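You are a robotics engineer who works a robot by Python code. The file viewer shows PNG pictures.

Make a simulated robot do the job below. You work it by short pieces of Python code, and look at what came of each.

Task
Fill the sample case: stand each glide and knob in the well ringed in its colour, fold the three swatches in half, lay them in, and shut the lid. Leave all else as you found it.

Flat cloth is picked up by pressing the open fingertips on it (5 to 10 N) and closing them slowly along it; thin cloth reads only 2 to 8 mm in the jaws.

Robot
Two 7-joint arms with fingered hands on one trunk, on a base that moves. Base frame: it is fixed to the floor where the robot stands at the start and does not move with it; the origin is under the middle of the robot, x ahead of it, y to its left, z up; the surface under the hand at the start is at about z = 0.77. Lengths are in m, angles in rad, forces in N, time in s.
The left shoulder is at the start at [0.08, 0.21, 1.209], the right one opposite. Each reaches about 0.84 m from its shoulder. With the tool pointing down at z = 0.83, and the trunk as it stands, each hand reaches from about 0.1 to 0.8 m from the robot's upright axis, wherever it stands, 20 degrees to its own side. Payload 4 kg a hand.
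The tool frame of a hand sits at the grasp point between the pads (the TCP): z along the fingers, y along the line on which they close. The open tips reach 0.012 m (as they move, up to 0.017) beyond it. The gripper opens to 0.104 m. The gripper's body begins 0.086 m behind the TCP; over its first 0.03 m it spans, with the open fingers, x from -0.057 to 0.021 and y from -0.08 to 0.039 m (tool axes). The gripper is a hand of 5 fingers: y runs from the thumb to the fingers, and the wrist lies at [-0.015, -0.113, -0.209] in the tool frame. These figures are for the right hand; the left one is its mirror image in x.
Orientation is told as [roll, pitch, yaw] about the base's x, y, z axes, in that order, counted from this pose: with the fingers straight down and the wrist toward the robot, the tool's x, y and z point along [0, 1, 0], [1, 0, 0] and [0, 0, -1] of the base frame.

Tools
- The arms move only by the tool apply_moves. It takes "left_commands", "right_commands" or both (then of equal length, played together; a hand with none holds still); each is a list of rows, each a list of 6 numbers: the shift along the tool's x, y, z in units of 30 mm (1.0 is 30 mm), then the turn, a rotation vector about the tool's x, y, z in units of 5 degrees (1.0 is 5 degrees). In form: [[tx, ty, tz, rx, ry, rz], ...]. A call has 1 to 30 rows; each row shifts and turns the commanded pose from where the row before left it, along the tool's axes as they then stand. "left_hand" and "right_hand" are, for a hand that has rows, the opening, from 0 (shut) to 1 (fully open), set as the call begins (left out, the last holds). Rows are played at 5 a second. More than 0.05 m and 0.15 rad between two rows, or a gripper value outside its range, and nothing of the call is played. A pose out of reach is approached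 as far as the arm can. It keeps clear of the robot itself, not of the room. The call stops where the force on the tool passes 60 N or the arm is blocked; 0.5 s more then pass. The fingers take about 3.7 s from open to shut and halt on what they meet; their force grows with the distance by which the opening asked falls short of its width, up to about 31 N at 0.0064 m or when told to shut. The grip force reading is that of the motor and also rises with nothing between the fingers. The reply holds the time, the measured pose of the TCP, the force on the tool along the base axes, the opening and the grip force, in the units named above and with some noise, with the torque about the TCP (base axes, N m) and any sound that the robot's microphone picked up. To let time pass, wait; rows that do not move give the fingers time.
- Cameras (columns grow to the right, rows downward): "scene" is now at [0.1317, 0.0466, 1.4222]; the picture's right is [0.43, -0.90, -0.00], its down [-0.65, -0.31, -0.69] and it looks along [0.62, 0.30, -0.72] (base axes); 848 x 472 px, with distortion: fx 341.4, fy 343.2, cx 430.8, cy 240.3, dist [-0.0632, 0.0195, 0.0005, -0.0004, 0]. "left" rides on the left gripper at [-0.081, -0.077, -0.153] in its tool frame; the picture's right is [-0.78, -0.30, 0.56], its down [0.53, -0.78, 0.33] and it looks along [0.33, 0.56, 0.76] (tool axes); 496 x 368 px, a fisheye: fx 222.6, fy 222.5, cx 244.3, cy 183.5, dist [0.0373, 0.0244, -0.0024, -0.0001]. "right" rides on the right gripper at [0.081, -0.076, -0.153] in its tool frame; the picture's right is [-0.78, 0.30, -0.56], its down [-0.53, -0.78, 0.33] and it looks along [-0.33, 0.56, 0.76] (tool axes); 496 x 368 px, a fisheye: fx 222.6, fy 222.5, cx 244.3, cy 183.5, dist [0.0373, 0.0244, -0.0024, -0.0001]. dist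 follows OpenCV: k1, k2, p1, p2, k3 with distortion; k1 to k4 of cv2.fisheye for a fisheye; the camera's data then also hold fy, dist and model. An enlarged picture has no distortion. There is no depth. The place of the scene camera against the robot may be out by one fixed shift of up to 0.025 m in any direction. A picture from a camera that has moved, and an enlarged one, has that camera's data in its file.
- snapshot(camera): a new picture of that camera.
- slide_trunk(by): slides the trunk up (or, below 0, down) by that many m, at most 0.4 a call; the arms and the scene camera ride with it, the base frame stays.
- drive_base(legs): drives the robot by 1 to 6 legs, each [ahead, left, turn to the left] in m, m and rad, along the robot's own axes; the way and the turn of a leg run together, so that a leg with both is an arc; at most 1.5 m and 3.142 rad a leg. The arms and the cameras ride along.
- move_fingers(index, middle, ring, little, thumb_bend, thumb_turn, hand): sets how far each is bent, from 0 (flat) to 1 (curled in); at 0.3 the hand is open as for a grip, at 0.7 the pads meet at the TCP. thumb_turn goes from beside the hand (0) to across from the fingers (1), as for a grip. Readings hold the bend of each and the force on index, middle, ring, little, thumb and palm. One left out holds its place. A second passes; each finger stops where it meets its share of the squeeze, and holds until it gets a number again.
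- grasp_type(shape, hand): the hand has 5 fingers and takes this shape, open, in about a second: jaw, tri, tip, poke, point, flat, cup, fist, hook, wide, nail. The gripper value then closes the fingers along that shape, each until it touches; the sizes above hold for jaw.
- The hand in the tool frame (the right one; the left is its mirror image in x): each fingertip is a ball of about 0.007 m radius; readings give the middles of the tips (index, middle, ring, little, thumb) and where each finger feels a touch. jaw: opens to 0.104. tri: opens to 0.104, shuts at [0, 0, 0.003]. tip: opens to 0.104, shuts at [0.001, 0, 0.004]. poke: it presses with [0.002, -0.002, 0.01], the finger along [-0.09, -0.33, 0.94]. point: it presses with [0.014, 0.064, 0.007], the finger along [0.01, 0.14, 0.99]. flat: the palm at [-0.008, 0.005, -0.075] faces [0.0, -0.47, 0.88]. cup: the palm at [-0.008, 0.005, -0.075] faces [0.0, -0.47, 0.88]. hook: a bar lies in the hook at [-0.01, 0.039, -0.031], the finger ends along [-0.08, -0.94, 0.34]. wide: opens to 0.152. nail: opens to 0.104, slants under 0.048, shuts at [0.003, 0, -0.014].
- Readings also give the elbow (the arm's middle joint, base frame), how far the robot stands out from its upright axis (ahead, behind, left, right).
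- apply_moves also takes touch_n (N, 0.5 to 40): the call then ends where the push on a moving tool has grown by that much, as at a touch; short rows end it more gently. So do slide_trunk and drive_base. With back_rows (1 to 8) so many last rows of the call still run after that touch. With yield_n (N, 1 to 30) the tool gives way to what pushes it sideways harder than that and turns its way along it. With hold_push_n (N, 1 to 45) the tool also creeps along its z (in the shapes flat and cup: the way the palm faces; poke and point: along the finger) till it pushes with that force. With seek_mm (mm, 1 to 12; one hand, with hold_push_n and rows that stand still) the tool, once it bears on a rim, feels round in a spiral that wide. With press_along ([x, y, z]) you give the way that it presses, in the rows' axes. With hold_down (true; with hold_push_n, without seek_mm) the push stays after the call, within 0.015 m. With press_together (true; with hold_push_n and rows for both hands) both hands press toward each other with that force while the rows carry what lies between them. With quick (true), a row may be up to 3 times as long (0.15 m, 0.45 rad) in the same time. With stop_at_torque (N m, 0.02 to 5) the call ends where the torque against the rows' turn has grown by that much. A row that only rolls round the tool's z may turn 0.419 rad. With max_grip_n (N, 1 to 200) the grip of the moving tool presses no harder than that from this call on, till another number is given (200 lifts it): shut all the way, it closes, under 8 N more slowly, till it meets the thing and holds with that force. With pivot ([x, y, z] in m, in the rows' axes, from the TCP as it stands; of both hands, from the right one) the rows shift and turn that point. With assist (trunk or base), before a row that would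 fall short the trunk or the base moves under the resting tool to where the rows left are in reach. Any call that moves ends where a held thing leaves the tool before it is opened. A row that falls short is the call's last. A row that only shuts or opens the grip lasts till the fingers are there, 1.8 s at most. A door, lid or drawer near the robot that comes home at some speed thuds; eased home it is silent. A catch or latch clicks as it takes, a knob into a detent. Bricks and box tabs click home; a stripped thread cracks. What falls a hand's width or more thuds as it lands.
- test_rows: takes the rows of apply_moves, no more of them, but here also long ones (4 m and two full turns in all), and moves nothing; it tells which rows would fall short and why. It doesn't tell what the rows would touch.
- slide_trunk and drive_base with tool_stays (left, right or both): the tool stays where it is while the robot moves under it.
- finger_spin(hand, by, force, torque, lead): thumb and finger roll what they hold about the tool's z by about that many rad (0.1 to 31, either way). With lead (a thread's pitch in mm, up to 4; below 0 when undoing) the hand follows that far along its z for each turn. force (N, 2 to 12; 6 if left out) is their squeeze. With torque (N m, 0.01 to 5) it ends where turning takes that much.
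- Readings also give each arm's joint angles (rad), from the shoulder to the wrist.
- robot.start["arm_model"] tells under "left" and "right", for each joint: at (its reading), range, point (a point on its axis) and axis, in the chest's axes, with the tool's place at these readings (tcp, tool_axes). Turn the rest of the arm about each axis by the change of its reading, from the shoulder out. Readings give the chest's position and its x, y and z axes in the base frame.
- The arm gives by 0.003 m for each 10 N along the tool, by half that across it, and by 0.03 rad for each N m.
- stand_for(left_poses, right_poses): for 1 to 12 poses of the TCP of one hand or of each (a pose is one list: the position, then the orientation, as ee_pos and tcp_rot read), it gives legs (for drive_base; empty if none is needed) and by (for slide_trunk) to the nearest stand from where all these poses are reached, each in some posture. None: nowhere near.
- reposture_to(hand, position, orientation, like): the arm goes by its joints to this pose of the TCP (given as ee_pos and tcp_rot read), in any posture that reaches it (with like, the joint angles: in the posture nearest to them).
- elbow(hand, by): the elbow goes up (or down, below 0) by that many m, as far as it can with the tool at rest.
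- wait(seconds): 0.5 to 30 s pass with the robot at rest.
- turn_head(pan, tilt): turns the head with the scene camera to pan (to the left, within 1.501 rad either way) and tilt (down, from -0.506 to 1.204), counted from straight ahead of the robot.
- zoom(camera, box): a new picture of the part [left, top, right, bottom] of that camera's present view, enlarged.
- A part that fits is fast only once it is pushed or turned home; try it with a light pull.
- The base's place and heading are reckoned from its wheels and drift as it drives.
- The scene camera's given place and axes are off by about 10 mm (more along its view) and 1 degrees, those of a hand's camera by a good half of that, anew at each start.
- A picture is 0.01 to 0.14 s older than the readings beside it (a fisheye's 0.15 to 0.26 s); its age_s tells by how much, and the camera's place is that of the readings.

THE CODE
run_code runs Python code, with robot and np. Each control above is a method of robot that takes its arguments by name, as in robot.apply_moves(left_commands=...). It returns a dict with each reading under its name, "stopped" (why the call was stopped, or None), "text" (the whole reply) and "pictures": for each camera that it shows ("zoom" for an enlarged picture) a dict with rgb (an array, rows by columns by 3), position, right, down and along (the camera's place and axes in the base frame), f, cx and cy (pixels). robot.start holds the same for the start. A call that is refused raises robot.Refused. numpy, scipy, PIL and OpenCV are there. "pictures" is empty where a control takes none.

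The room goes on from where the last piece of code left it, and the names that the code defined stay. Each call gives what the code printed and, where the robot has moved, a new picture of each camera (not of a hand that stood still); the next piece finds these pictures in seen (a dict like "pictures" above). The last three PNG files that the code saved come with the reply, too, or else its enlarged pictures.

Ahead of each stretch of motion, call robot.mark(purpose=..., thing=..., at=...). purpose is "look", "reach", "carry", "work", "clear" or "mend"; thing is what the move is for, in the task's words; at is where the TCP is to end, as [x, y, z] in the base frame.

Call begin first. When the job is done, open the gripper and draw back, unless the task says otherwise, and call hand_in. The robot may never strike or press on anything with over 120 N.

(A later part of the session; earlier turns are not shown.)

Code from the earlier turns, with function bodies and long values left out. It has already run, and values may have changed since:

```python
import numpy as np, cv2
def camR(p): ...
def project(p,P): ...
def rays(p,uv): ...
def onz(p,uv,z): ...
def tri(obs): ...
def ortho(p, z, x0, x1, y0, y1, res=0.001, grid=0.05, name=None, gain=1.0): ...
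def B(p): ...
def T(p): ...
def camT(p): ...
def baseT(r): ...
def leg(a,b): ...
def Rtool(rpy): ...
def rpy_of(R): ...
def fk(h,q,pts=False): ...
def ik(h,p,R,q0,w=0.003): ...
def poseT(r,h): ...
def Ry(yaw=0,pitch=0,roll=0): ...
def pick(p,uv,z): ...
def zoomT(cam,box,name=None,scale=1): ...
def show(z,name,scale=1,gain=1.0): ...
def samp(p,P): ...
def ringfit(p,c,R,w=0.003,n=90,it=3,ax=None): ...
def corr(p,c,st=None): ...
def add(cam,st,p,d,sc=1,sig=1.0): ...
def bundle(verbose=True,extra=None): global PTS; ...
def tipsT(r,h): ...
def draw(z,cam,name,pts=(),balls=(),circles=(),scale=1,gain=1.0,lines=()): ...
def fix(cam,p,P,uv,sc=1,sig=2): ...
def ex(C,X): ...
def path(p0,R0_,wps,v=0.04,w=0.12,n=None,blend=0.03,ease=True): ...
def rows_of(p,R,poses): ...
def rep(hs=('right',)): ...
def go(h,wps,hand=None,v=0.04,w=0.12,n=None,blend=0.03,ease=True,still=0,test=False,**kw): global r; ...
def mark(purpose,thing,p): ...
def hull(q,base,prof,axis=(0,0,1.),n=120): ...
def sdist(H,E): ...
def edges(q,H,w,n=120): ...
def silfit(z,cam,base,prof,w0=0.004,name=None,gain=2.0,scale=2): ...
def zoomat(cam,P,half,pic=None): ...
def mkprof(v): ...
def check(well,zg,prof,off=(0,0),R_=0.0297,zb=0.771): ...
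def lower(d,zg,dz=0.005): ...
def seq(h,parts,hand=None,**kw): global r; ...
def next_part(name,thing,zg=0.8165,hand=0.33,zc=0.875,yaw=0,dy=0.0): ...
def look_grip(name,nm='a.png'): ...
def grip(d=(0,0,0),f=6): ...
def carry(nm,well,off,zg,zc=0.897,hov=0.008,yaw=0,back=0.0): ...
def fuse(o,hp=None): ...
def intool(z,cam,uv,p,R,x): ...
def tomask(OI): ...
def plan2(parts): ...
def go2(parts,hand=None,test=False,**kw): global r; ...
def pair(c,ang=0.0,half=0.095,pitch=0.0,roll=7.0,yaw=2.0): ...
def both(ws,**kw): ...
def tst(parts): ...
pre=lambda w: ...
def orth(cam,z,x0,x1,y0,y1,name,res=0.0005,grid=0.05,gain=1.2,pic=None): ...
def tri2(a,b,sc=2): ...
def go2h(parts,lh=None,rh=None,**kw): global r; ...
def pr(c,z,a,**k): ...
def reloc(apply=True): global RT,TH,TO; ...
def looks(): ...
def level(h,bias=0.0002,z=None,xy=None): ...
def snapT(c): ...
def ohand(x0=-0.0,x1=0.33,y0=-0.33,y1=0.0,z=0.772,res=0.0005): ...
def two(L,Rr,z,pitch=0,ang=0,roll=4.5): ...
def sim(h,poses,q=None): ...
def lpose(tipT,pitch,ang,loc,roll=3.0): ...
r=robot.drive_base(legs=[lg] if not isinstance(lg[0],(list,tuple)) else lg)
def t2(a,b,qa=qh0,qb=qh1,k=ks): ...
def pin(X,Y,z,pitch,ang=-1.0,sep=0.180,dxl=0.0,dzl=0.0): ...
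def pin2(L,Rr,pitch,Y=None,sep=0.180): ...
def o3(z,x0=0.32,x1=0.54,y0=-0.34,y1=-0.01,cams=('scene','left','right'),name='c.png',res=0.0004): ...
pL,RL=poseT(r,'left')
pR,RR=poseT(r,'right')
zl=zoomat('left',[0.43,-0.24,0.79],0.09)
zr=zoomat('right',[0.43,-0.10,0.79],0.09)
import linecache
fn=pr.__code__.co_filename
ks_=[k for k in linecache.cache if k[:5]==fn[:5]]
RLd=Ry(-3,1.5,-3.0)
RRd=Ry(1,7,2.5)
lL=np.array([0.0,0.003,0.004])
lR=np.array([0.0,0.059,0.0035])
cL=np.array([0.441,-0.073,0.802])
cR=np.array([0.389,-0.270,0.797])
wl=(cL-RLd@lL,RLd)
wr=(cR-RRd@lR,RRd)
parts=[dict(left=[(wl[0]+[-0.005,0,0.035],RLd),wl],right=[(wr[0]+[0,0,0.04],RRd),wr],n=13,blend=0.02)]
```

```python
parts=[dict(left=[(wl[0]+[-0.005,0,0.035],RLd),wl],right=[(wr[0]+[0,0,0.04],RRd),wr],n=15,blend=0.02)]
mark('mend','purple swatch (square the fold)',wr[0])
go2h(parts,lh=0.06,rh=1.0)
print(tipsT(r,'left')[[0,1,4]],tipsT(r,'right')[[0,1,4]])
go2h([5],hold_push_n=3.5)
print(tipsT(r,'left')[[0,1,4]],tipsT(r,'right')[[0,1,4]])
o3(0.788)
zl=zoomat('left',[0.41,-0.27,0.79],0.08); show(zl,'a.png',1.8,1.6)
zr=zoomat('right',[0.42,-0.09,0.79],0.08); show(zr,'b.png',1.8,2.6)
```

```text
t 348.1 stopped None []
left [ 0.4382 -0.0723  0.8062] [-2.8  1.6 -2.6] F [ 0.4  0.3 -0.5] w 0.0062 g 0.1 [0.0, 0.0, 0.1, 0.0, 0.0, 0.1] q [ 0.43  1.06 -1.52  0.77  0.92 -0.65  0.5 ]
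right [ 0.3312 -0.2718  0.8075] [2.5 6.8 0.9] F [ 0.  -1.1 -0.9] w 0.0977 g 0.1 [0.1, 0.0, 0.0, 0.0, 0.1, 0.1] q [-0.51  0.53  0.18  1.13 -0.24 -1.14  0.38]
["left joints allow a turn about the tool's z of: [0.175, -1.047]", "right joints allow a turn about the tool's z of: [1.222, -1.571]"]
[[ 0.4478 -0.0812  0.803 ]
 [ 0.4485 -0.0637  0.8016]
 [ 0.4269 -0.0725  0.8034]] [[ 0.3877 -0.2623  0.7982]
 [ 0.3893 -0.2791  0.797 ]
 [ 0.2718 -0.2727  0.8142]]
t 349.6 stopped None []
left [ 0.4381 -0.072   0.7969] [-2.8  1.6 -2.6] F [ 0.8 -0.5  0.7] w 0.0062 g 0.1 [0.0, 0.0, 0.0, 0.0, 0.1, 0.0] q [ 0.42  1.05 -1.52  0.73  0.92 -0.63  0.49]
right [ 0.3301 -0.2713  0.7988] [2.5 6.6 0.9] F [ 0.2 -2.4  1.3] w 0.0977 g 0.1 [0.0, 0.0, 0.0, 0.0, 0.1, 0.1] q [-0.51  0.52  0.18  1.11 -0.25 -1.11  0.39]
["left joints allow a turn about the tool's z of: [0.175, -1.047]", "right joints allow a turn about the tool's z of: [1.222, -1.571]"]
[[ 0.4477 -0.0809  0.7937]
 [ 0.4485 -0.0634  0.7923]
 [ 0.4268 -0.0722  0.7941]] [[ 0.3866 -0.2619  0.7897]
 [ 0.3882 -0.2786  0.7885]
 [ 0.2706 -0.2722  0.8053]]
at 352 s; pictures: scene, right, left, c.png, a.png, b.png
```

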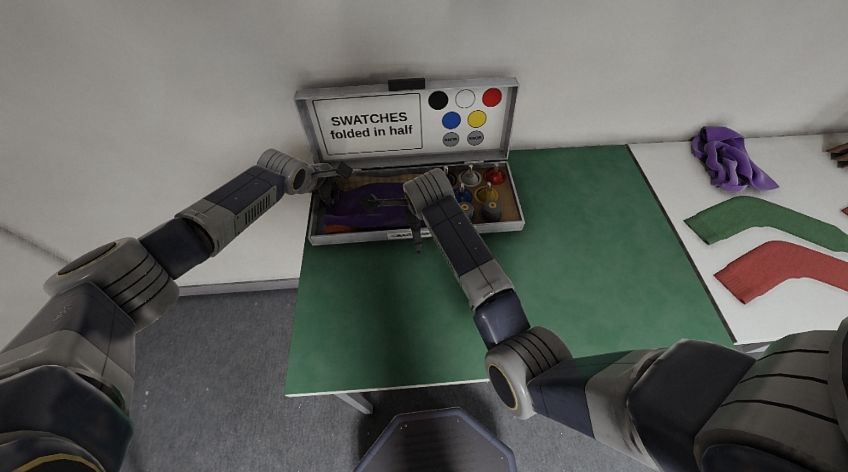

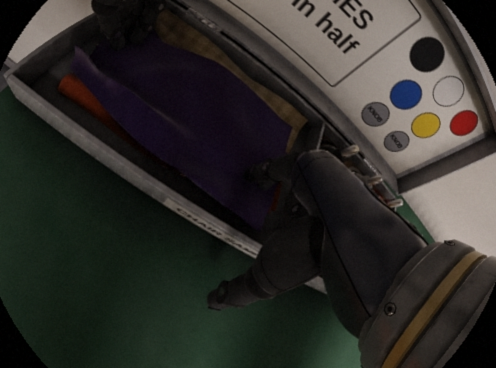

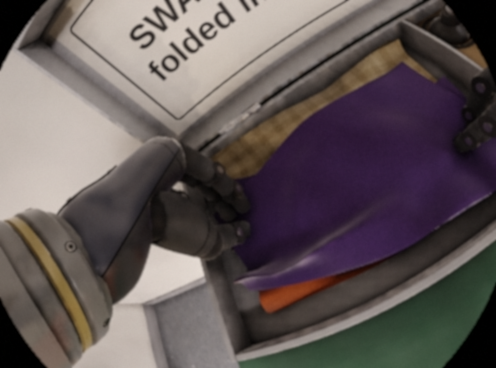

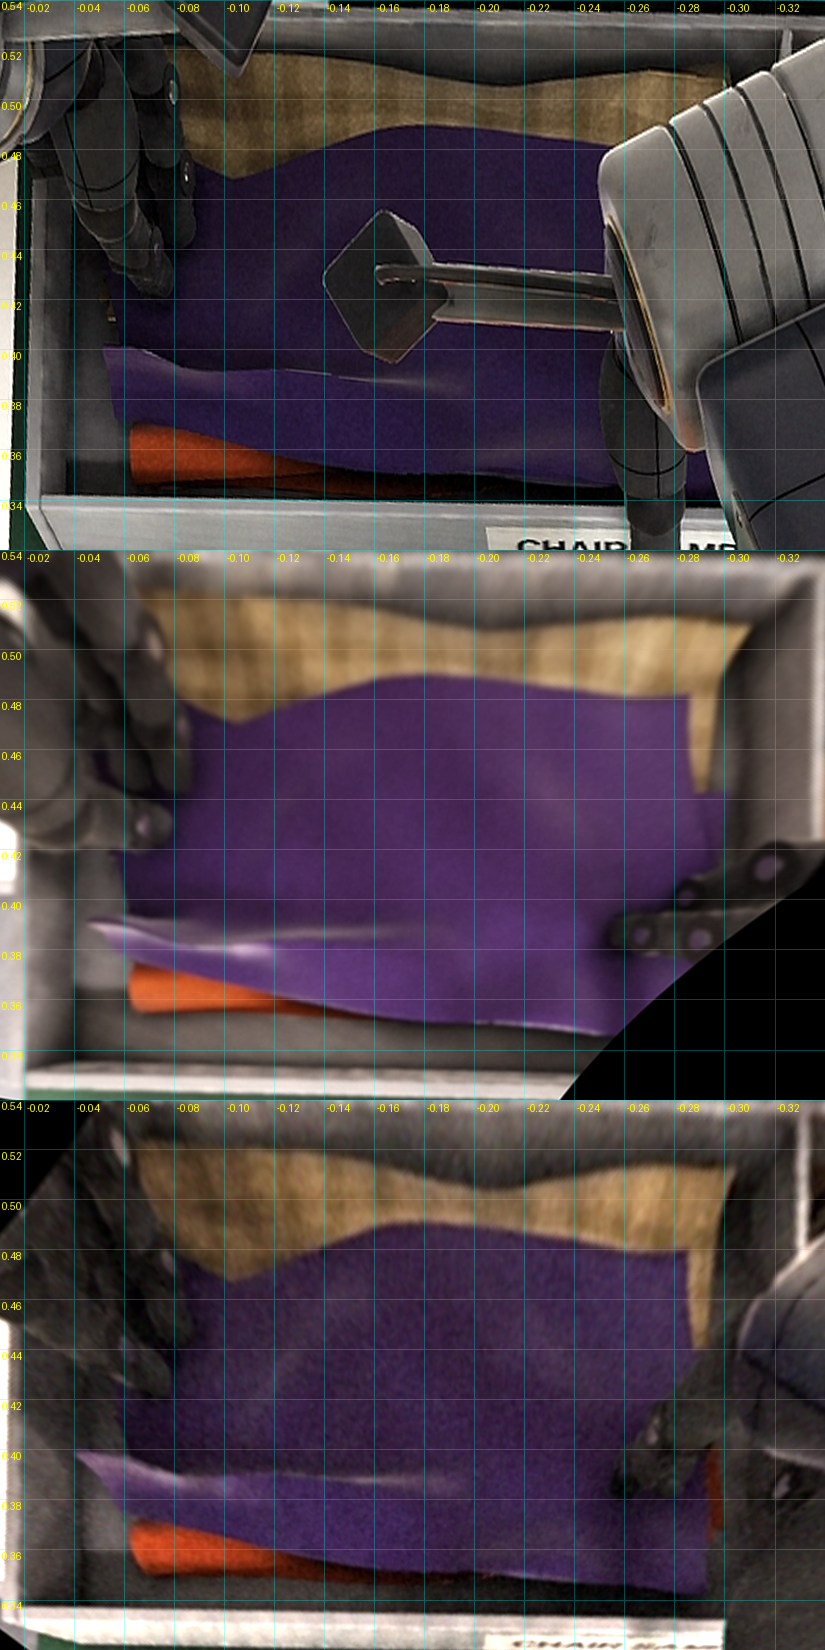

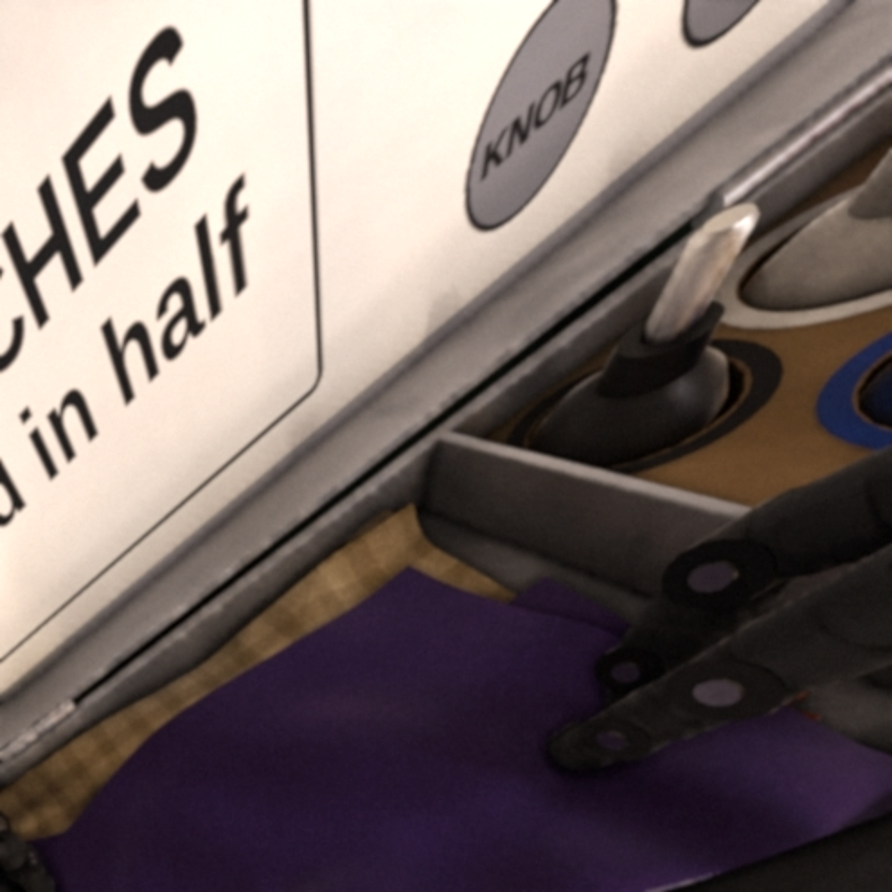

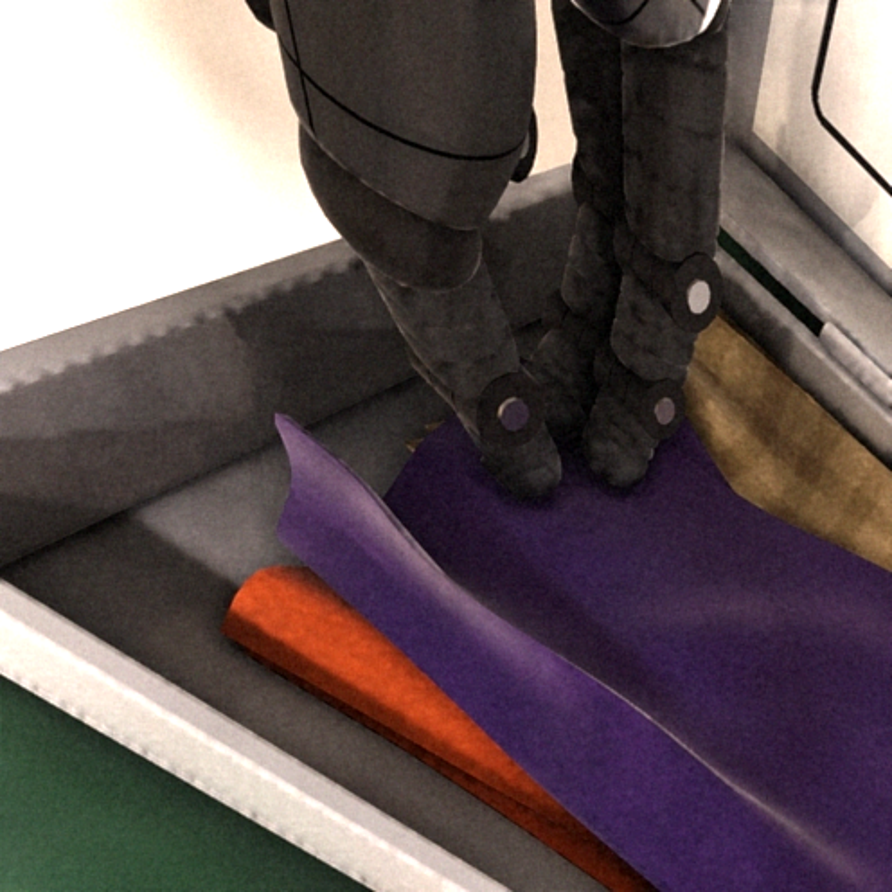

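```python
pL,RL=poseT(r,'left'); pR,RR=poseT(r,'right')
mark('work','purple swatch (square the fold)',pR+[-0.03,-0.007,0])
go2h([2,dict(left=[(pL+[0.010,-0.008,0],RL)],right=[(pR+[-0.013,-0.003,0],RR)],n=4,ease=False)],hold_push_n=3)
print(tipsT(r,'left')[[0,1,4]],tipsT(r,'right')[[0,1,4]])
o3(0.788)
zl=zoomat('left',[0.41,-0.27,0.79],0.08); show(zl,'a.png',1.8,1.6)
zr=zoomat('right',[0.42,-0.09,0.79],0.08); show(zr,'b.png',1.8,2.6)
```

```text
t 353.7 stopped None []
left [ 0.448  -0.0811  0.7938] [-2.8  1.6 -2.6] F [-0.1  0.3  3.5] w 0.0057 g 0.0 [0.0, 0.0, 0.0, 0.1, 0.1, 0.0] q [ 0.35  1.06 -1.49  0.64  0.96 -0.61  0.45]
right [ 0.3177 -0.2733  0.7982] [2.6 6.4 1. ] F [ 1.9 -1.8  2.2] w 0.0977 g 0.1 [0.0, 0.0, 0.0, 0.1, 0.0, 0.0] q [-0.52  0.48  0.18  1.17 -0.24 -1.12  0.4 ]
["left joints allow a turn about the tool's z of: [0.0, -1.047]", "right joints allow a turn about the tool's z of: [1.396, -1.745]"]
[[ 0.4584 -0.0911  0.7903]
 [ 0.4578 -0.0726  0.7892]
 [ 0.4369 -0.08    0.7911]] [[ 0.3742 -0.2639  0.7893]
 [ 0.3765 -0.281   0.7874]
 [ 0.2582 -0.2743  0.8045]]
at 356 s; pictures: scene, right, left, c.png, a.png, b.png
```

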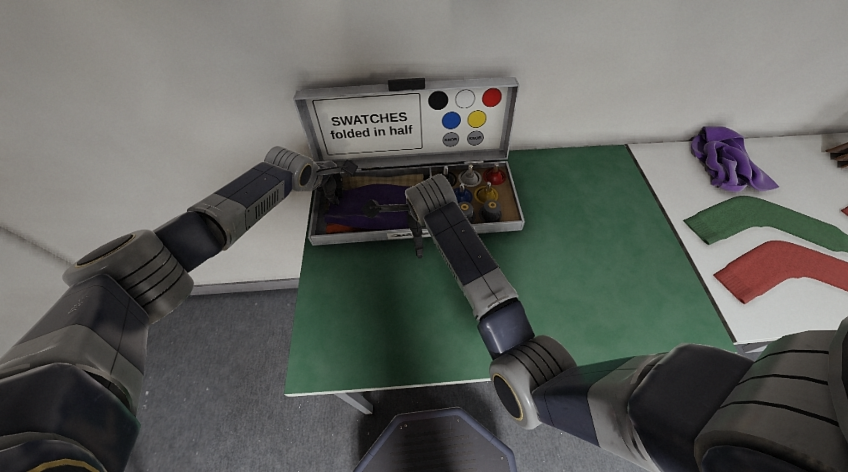

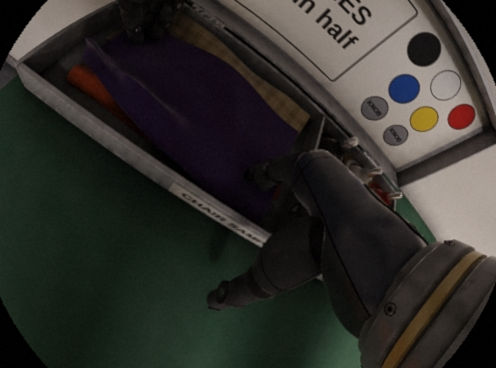

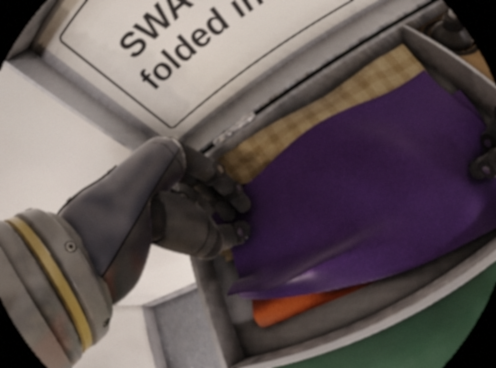

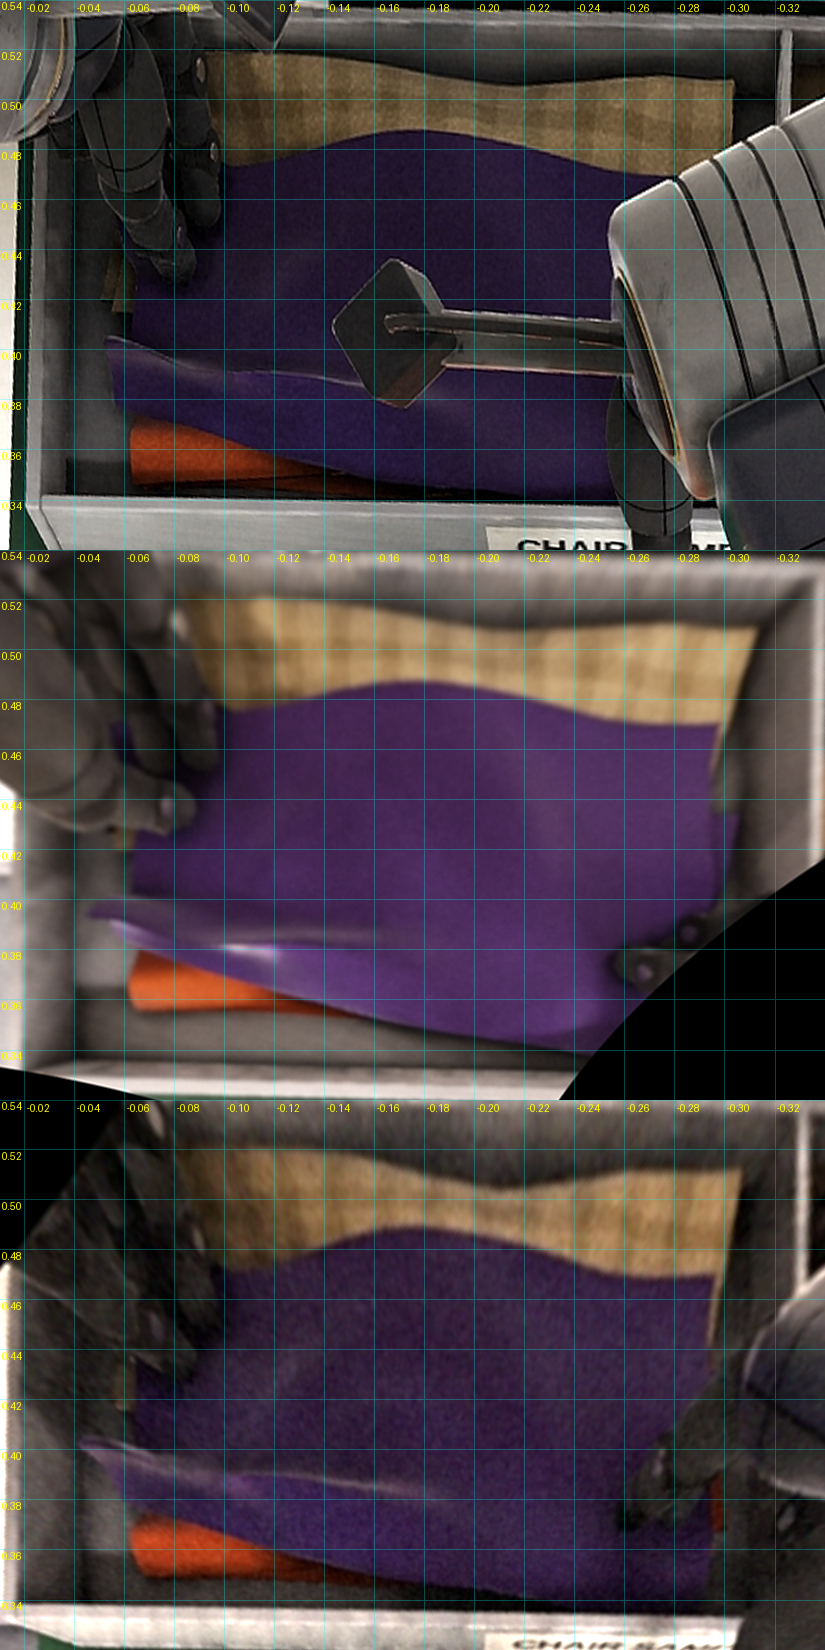

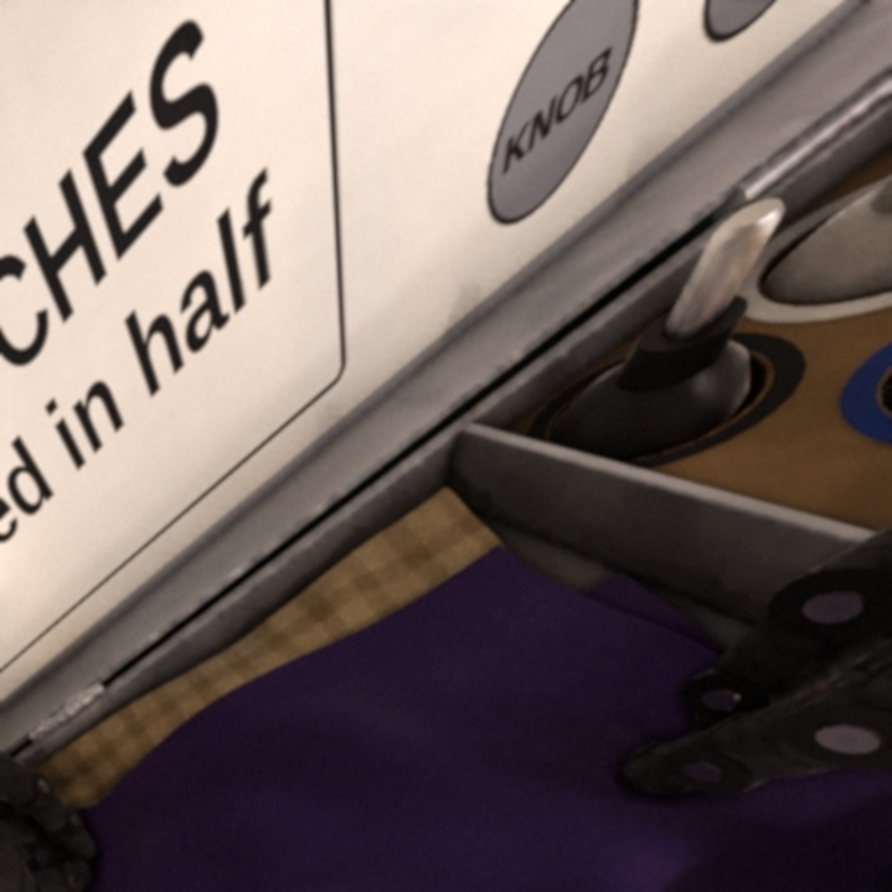

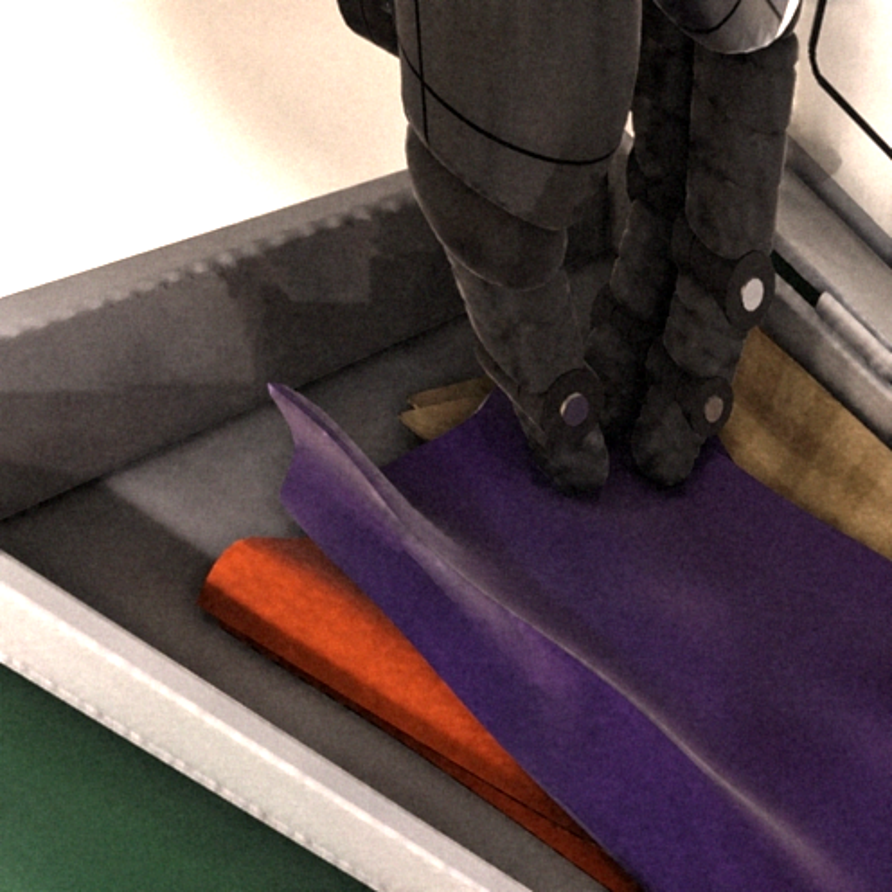

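```python
pR,RR=poseT(r,'right')
seq('right',[dict(wps=[(pR+[-0.018,-0.001,0],RR)],n=6,ease=False)],hold_push_n=2.5)
print(tipsT(r,'right')[[0,1,4]])
o3(0.788)
zl=zoomat('left',[0.42,-0.28,0.79],0.07); show(zl,'a.png',1.8,1.8)
zr=zoomat('right',[0.37,-0.26,0.79],0.07); show(zr,'b.png',1.8,3.0)
```

```text
t 359.6 stopped None []
right [ 0.2989 -0.2748  0.7967] [2.5 6.7 1. ] F [-0.2 -0.9  2. ] w 0.0973 g 0.1 [0.1, 0.0, 0.1, 0.1, 0.0, 0.0] q [-0.54  0.42  0.18  1.24 -0.24 -1.15  0.41]
["right joints allow a turn about the tool's z of: [1.571, -1.92]"]
[[ 0.3554 -0.2654  0.7875]
 [ 0.3576 -0.282   0.7858]
 [ 0.2395 -0.2758  0.8033]]
at 362 s; pictures: scene, right, c.png, a.png, b.png
```

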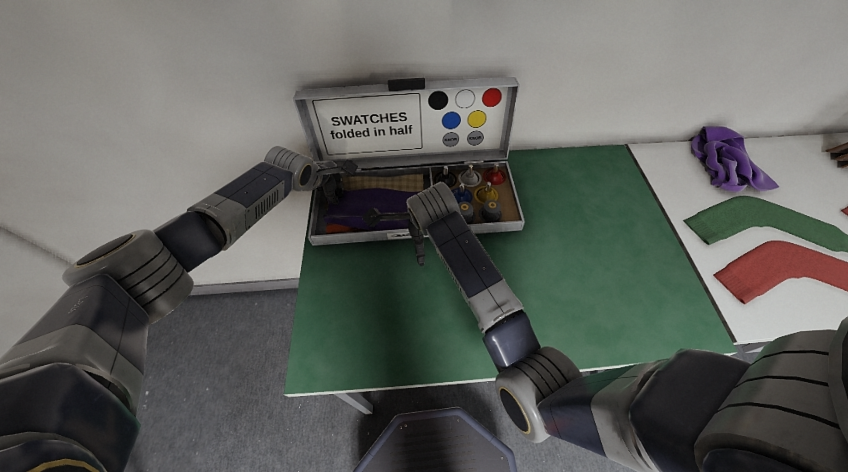

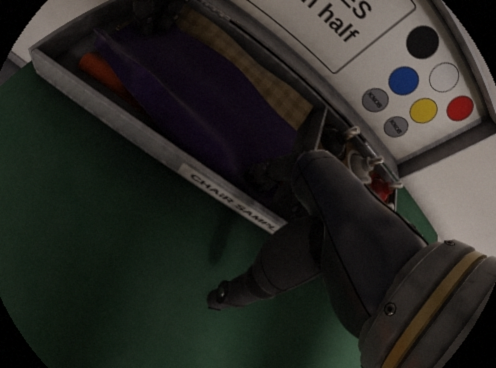

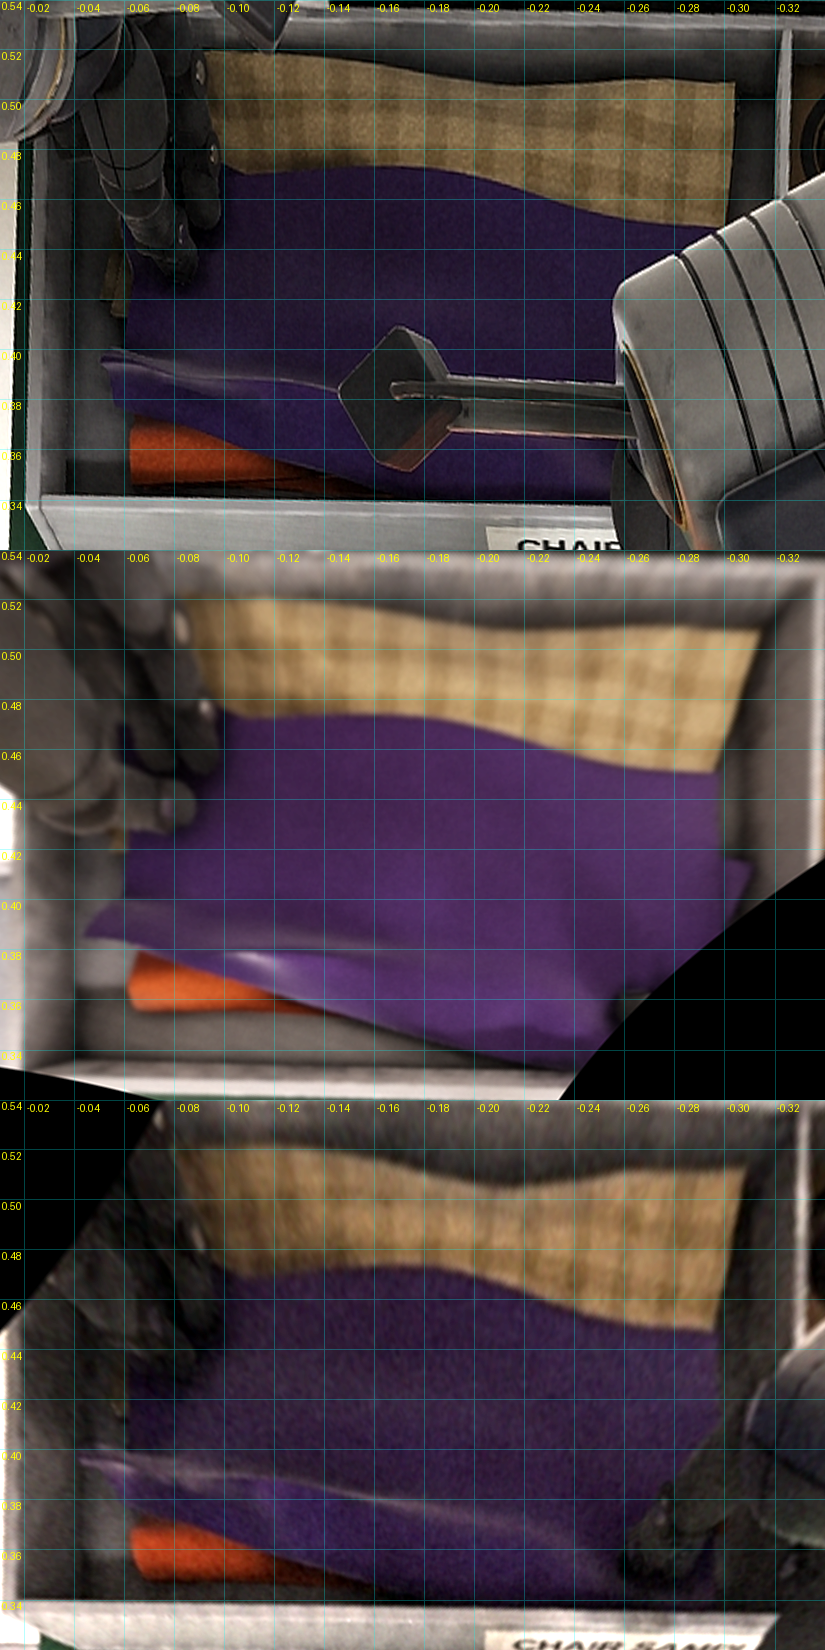

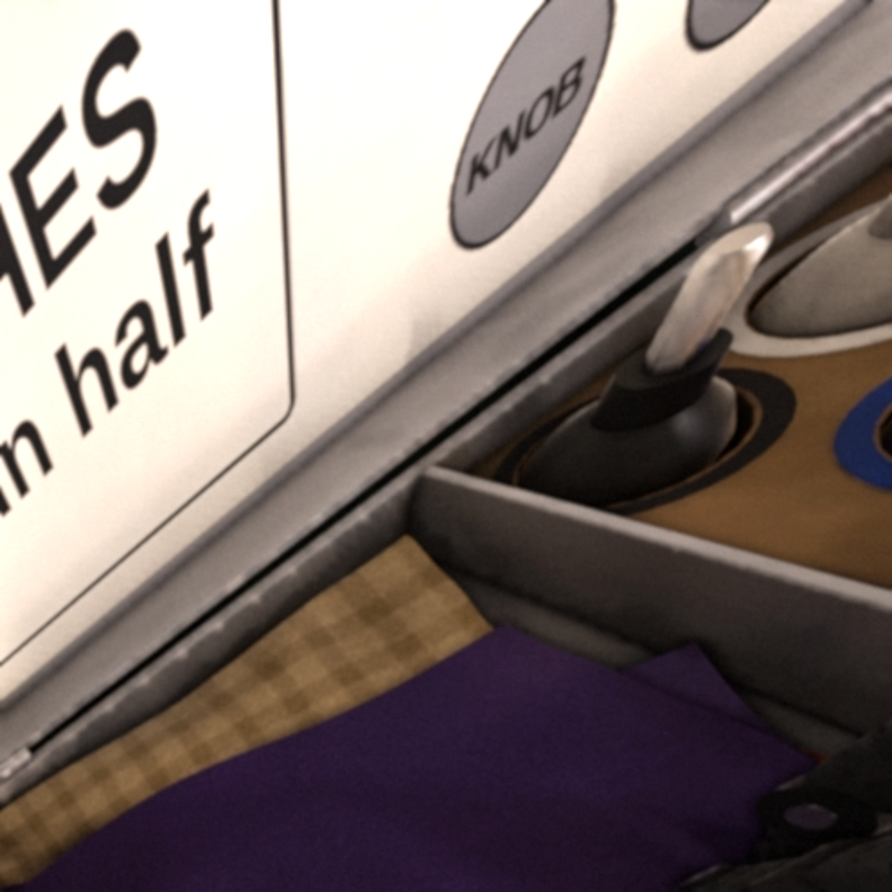

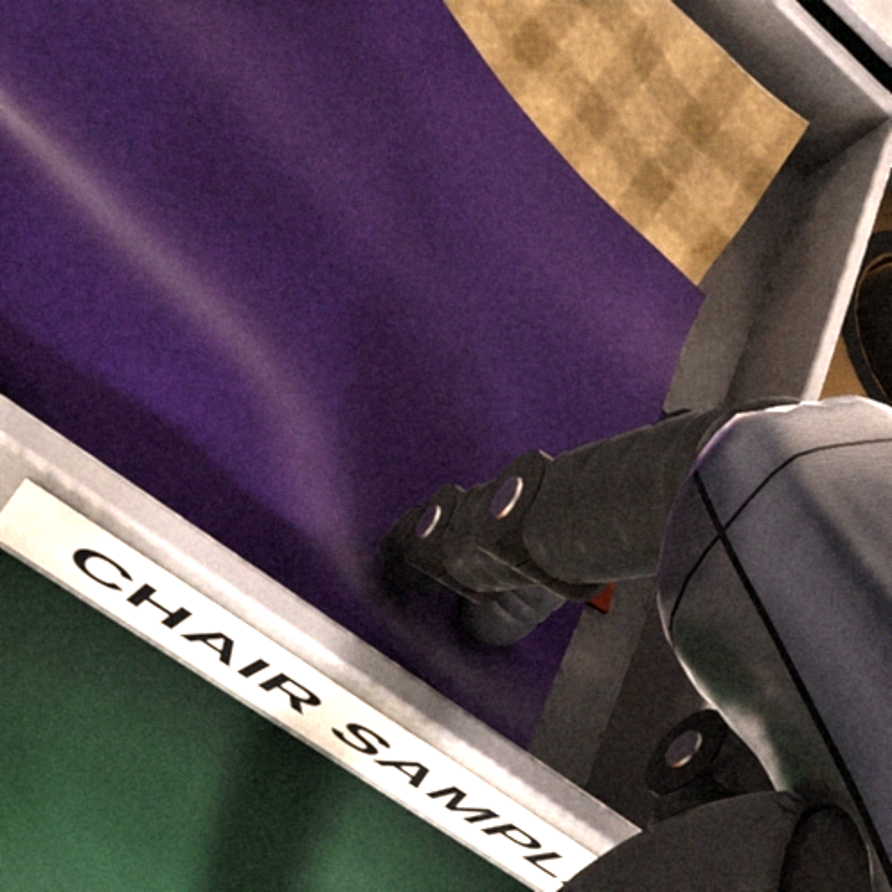

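```python
pR,RR=poseT(r,'right'); ft=np.array(r['right_fingertips']); lM=ft[1]
RR2=Ry(1,11,3.5)
def rp(tip): return (np.array(tip)-RR2@lM,RR2)
a=rp([0.444,-0.283,0.797]); print(a[0],a[0]+RR2@ft[4],a[0]+RR2@ft[0])
parts=[dict(right=[(pR+[0,0,0.025],RR),(a[0]+[0,0,0.02],RR2),a],n=8,blend=0.012)]
tst(parts+[dict(right=[rp([0.42,-0.29,0.79]),rp([0.47,-0.28,0.793])],n=6)])
```

```text
[ 0.3863 -0.2759  0.8124] [ 0.3276 -0.2769  0.8234] [ 0.442  -0.2664  0.7991]
['every row is in reach']
at 364 s; pictures: scene
```

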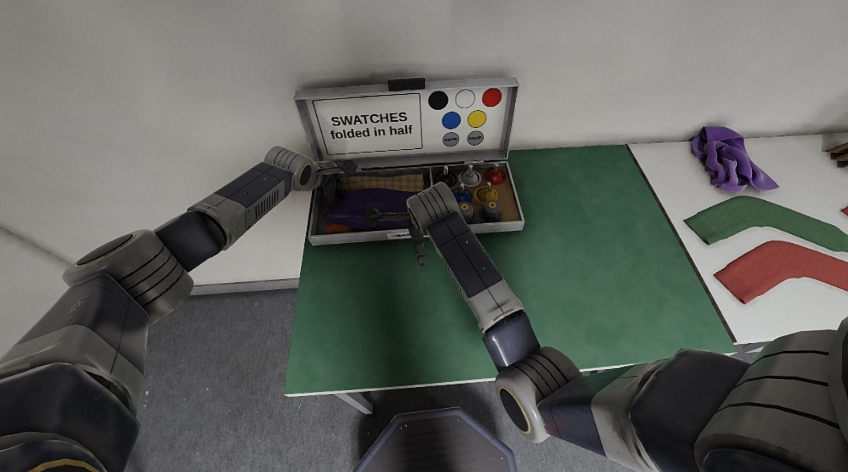

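```python
a=rp([0.445,-0.283,0.802])
mark('mend','purple swatch (square the fold)',a[0])
seq('right',[dict(wps=[(pR+[0.002,0,0.025],RR),(a[0]+[-0.005,0,0.012],RR2),a],n=8,blend=0.012)])
print(tipsT(r,'right')[[0,1,4]])
o3(0.788)
zl=zoomat('left',[0.42,-0.28,0.79],0.07); show(zl,'a.png',1.8,1.8)
zr=zoomat('right',[0.39,-0.26,0.79],0.08); show(zr,'b.png',1.8,3.0)
```

```text
t 366.7 stopped None []
right [ 0.3881 -0.2753  0.8162] [ 3.3 11.2  1.2] F [ 0.5 -1.8 -0.7] w 0.097 g 0.1 [0.0, 0.0, 0.0, 0.0, 0.0, 0.1] q [-0.4   0.79  0.19  0.78 -0.21 -1.1   0.31]
["right joints allow a turn about the tool's z of: [0.873, -1.047]"]
[[ 0.4437 -0.2656  0.8027]
 [ 0.4459 -0.2829  0.8012]
 [ 0.3294 -0.2765  0.8274]]
at 369 s; pictures: scene, right, c.png, a.png, b.png
```

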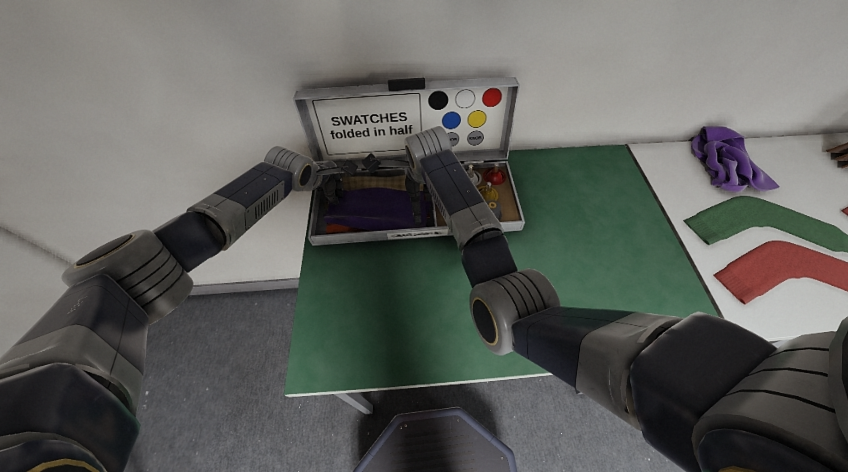

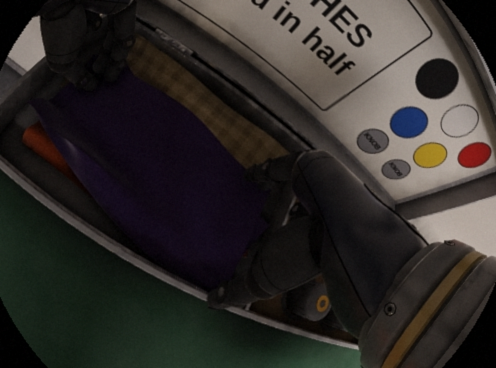

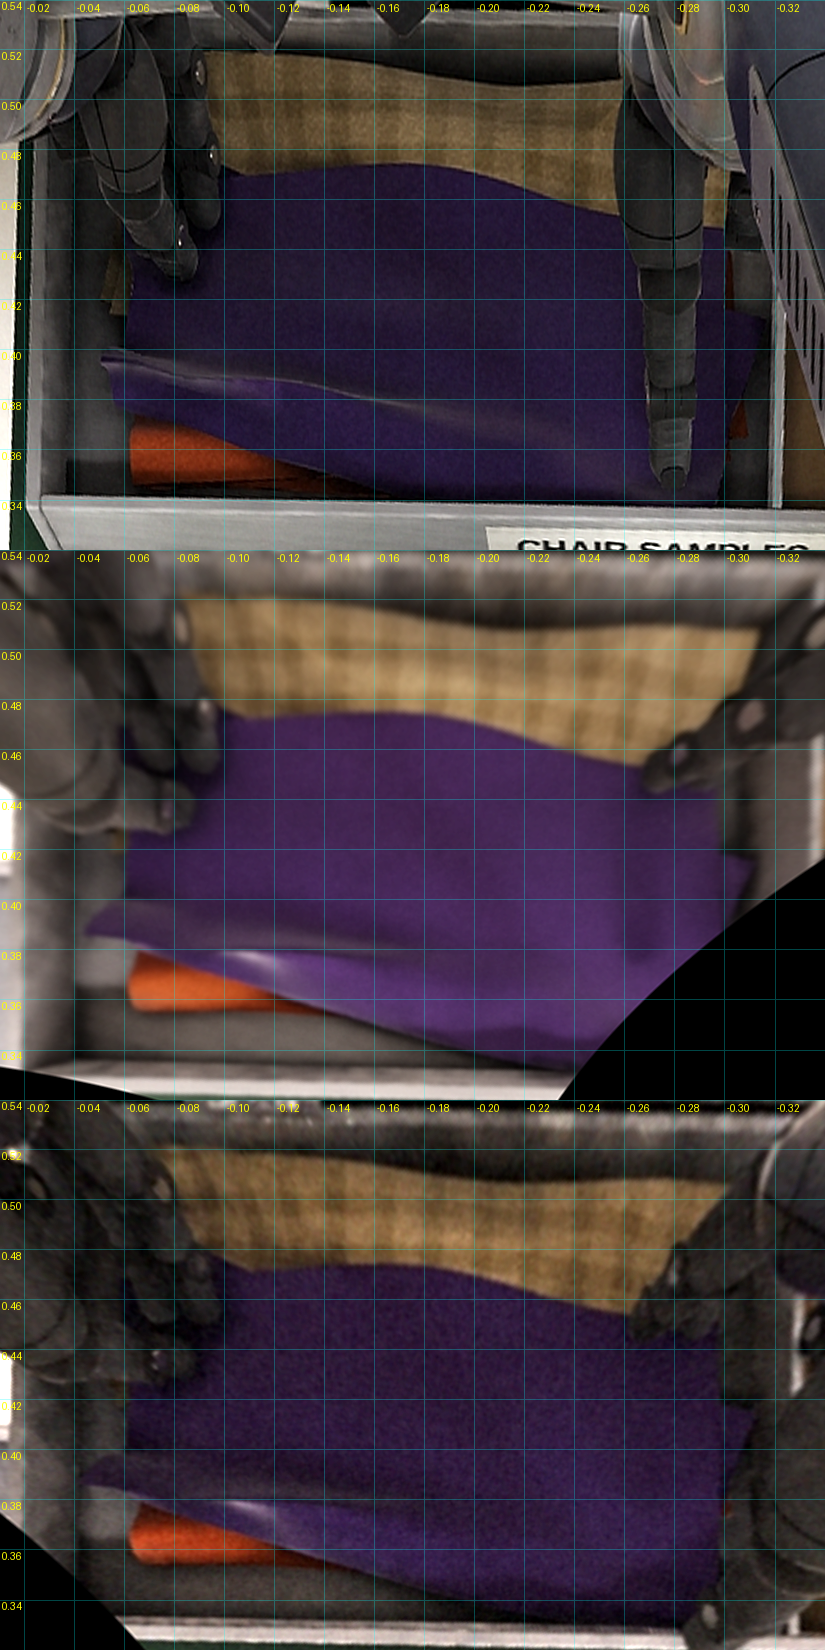

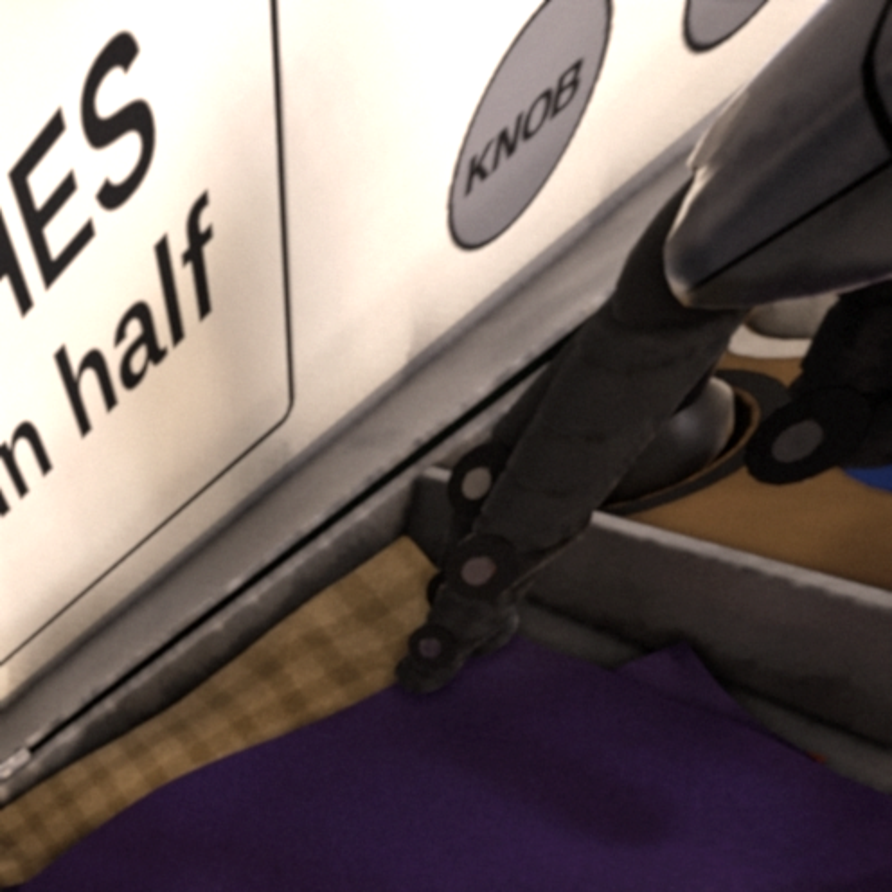

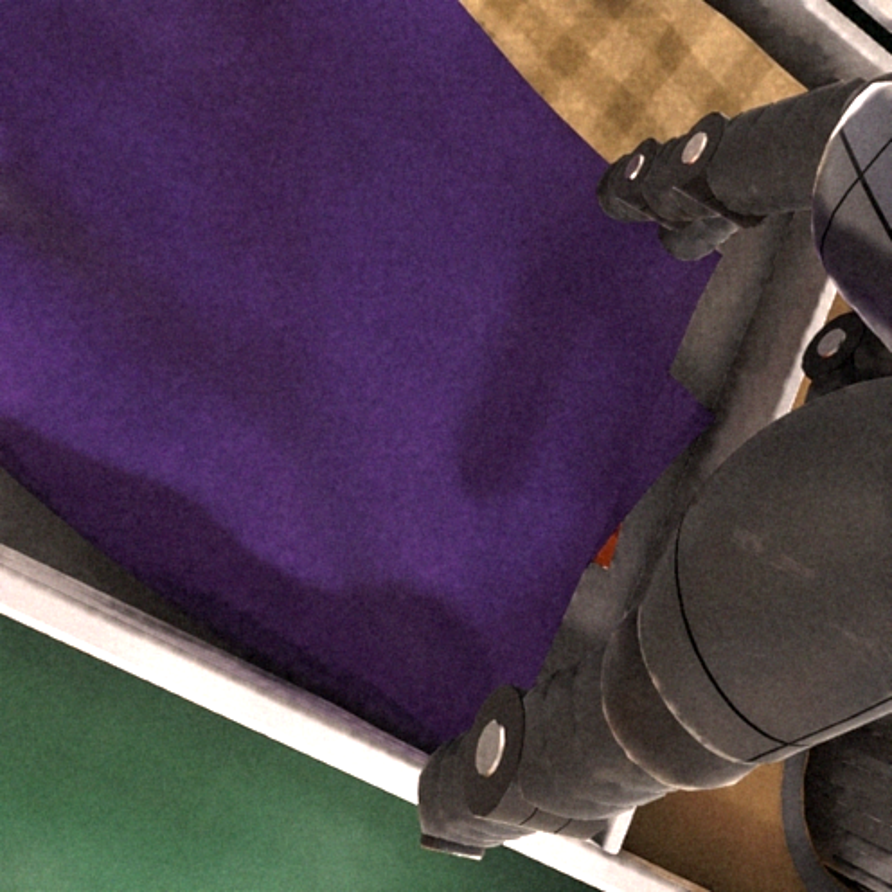

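```python
pR,RR=poseT(r,'right')
seq('right',[dict(wps=[(pR+[-0.0025,0,-0.008],RR)],n=3)])
mark('work','purple swatch (square the fold)',pR+[-0.025,-0.006,-0.01])
seq('right',[5],hold_push_n=3)
print(tipsT(r,'right')[[0,1,4]])
pR,RR=poseT(r,'right')
seq('right',[dict(wps=[(pR+[-0.021,-0.006,0],RR)],n=6,ease=False)],hold_push_n=3)
print(tipsT(r,'right')[[0,1,4]])
o3(0.788)
zl=zoomat('left',[0.42,-0.28,0.79],0.07); show(zl,'a.png',1.8,1.8)
zr=zoomat('right',[0.39,-0.26,0.79],0.08); show(zr,'b.png',1.8,3.0)
```

```text
t 372.2 stopped None []
right [ 0.3854 -0.2756  0.8078] [ 3.3 11.2  1.2] F [ 0.  -0.1  0.6] w 0.097 g 0.1 [0.0, 0.1, 0.0, 0.0, 0.1, 0.1] q [-0.41  0.78  0.19  0.77 -0.21 -1.08  0.31]
["right joints allow a turn about the tool's z of: [0.698, -1.047]"]
t 373.6 stopped None []
right [ 0.385  -0.2753  0.8046] [ 3.3 10.9  1.2] F [ 0.9 -0.8  2.2] w 0.0977 g 0.1 [0.0, 0.1, 0.1, 0.1, 0.0, 0.0] q [-0.41  0.77  0.19  0.76 -0.22 -1.07  0.32]
["right joints allow a turn about the tool's z of: [0.698, -1.047]"]
[[ 0.4406 -0.2656  0.7914]
 [ 0.4416 -0.2827  0.7898]
 [ 0.3262 -0.2765  0.8155]]
t 375.4 stopped None []
right [ 0.3641 -0.2806  0.8037] [ 3.3 10.7  1.4] F [2.5 0.8 0.9] w 0.0977 g 0.1 [0.0, 0.0, 0.0, 0.1, 0.0, 0.0] q [-0.43  0.68  0.19  0.9  -0.2  -1.12  0.3 ]
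["right joints allow a turn about the tool's z of: [1.047, -1.222]"]
[[ 0.4197 -0.2707  0.7907]
 [ 0.4231 -0.2867  0.788 ]
 [ 0.3053 -0.282   0.8144]]
at 378 s; pictures: scene, right, c.png, a.png, b.png
```

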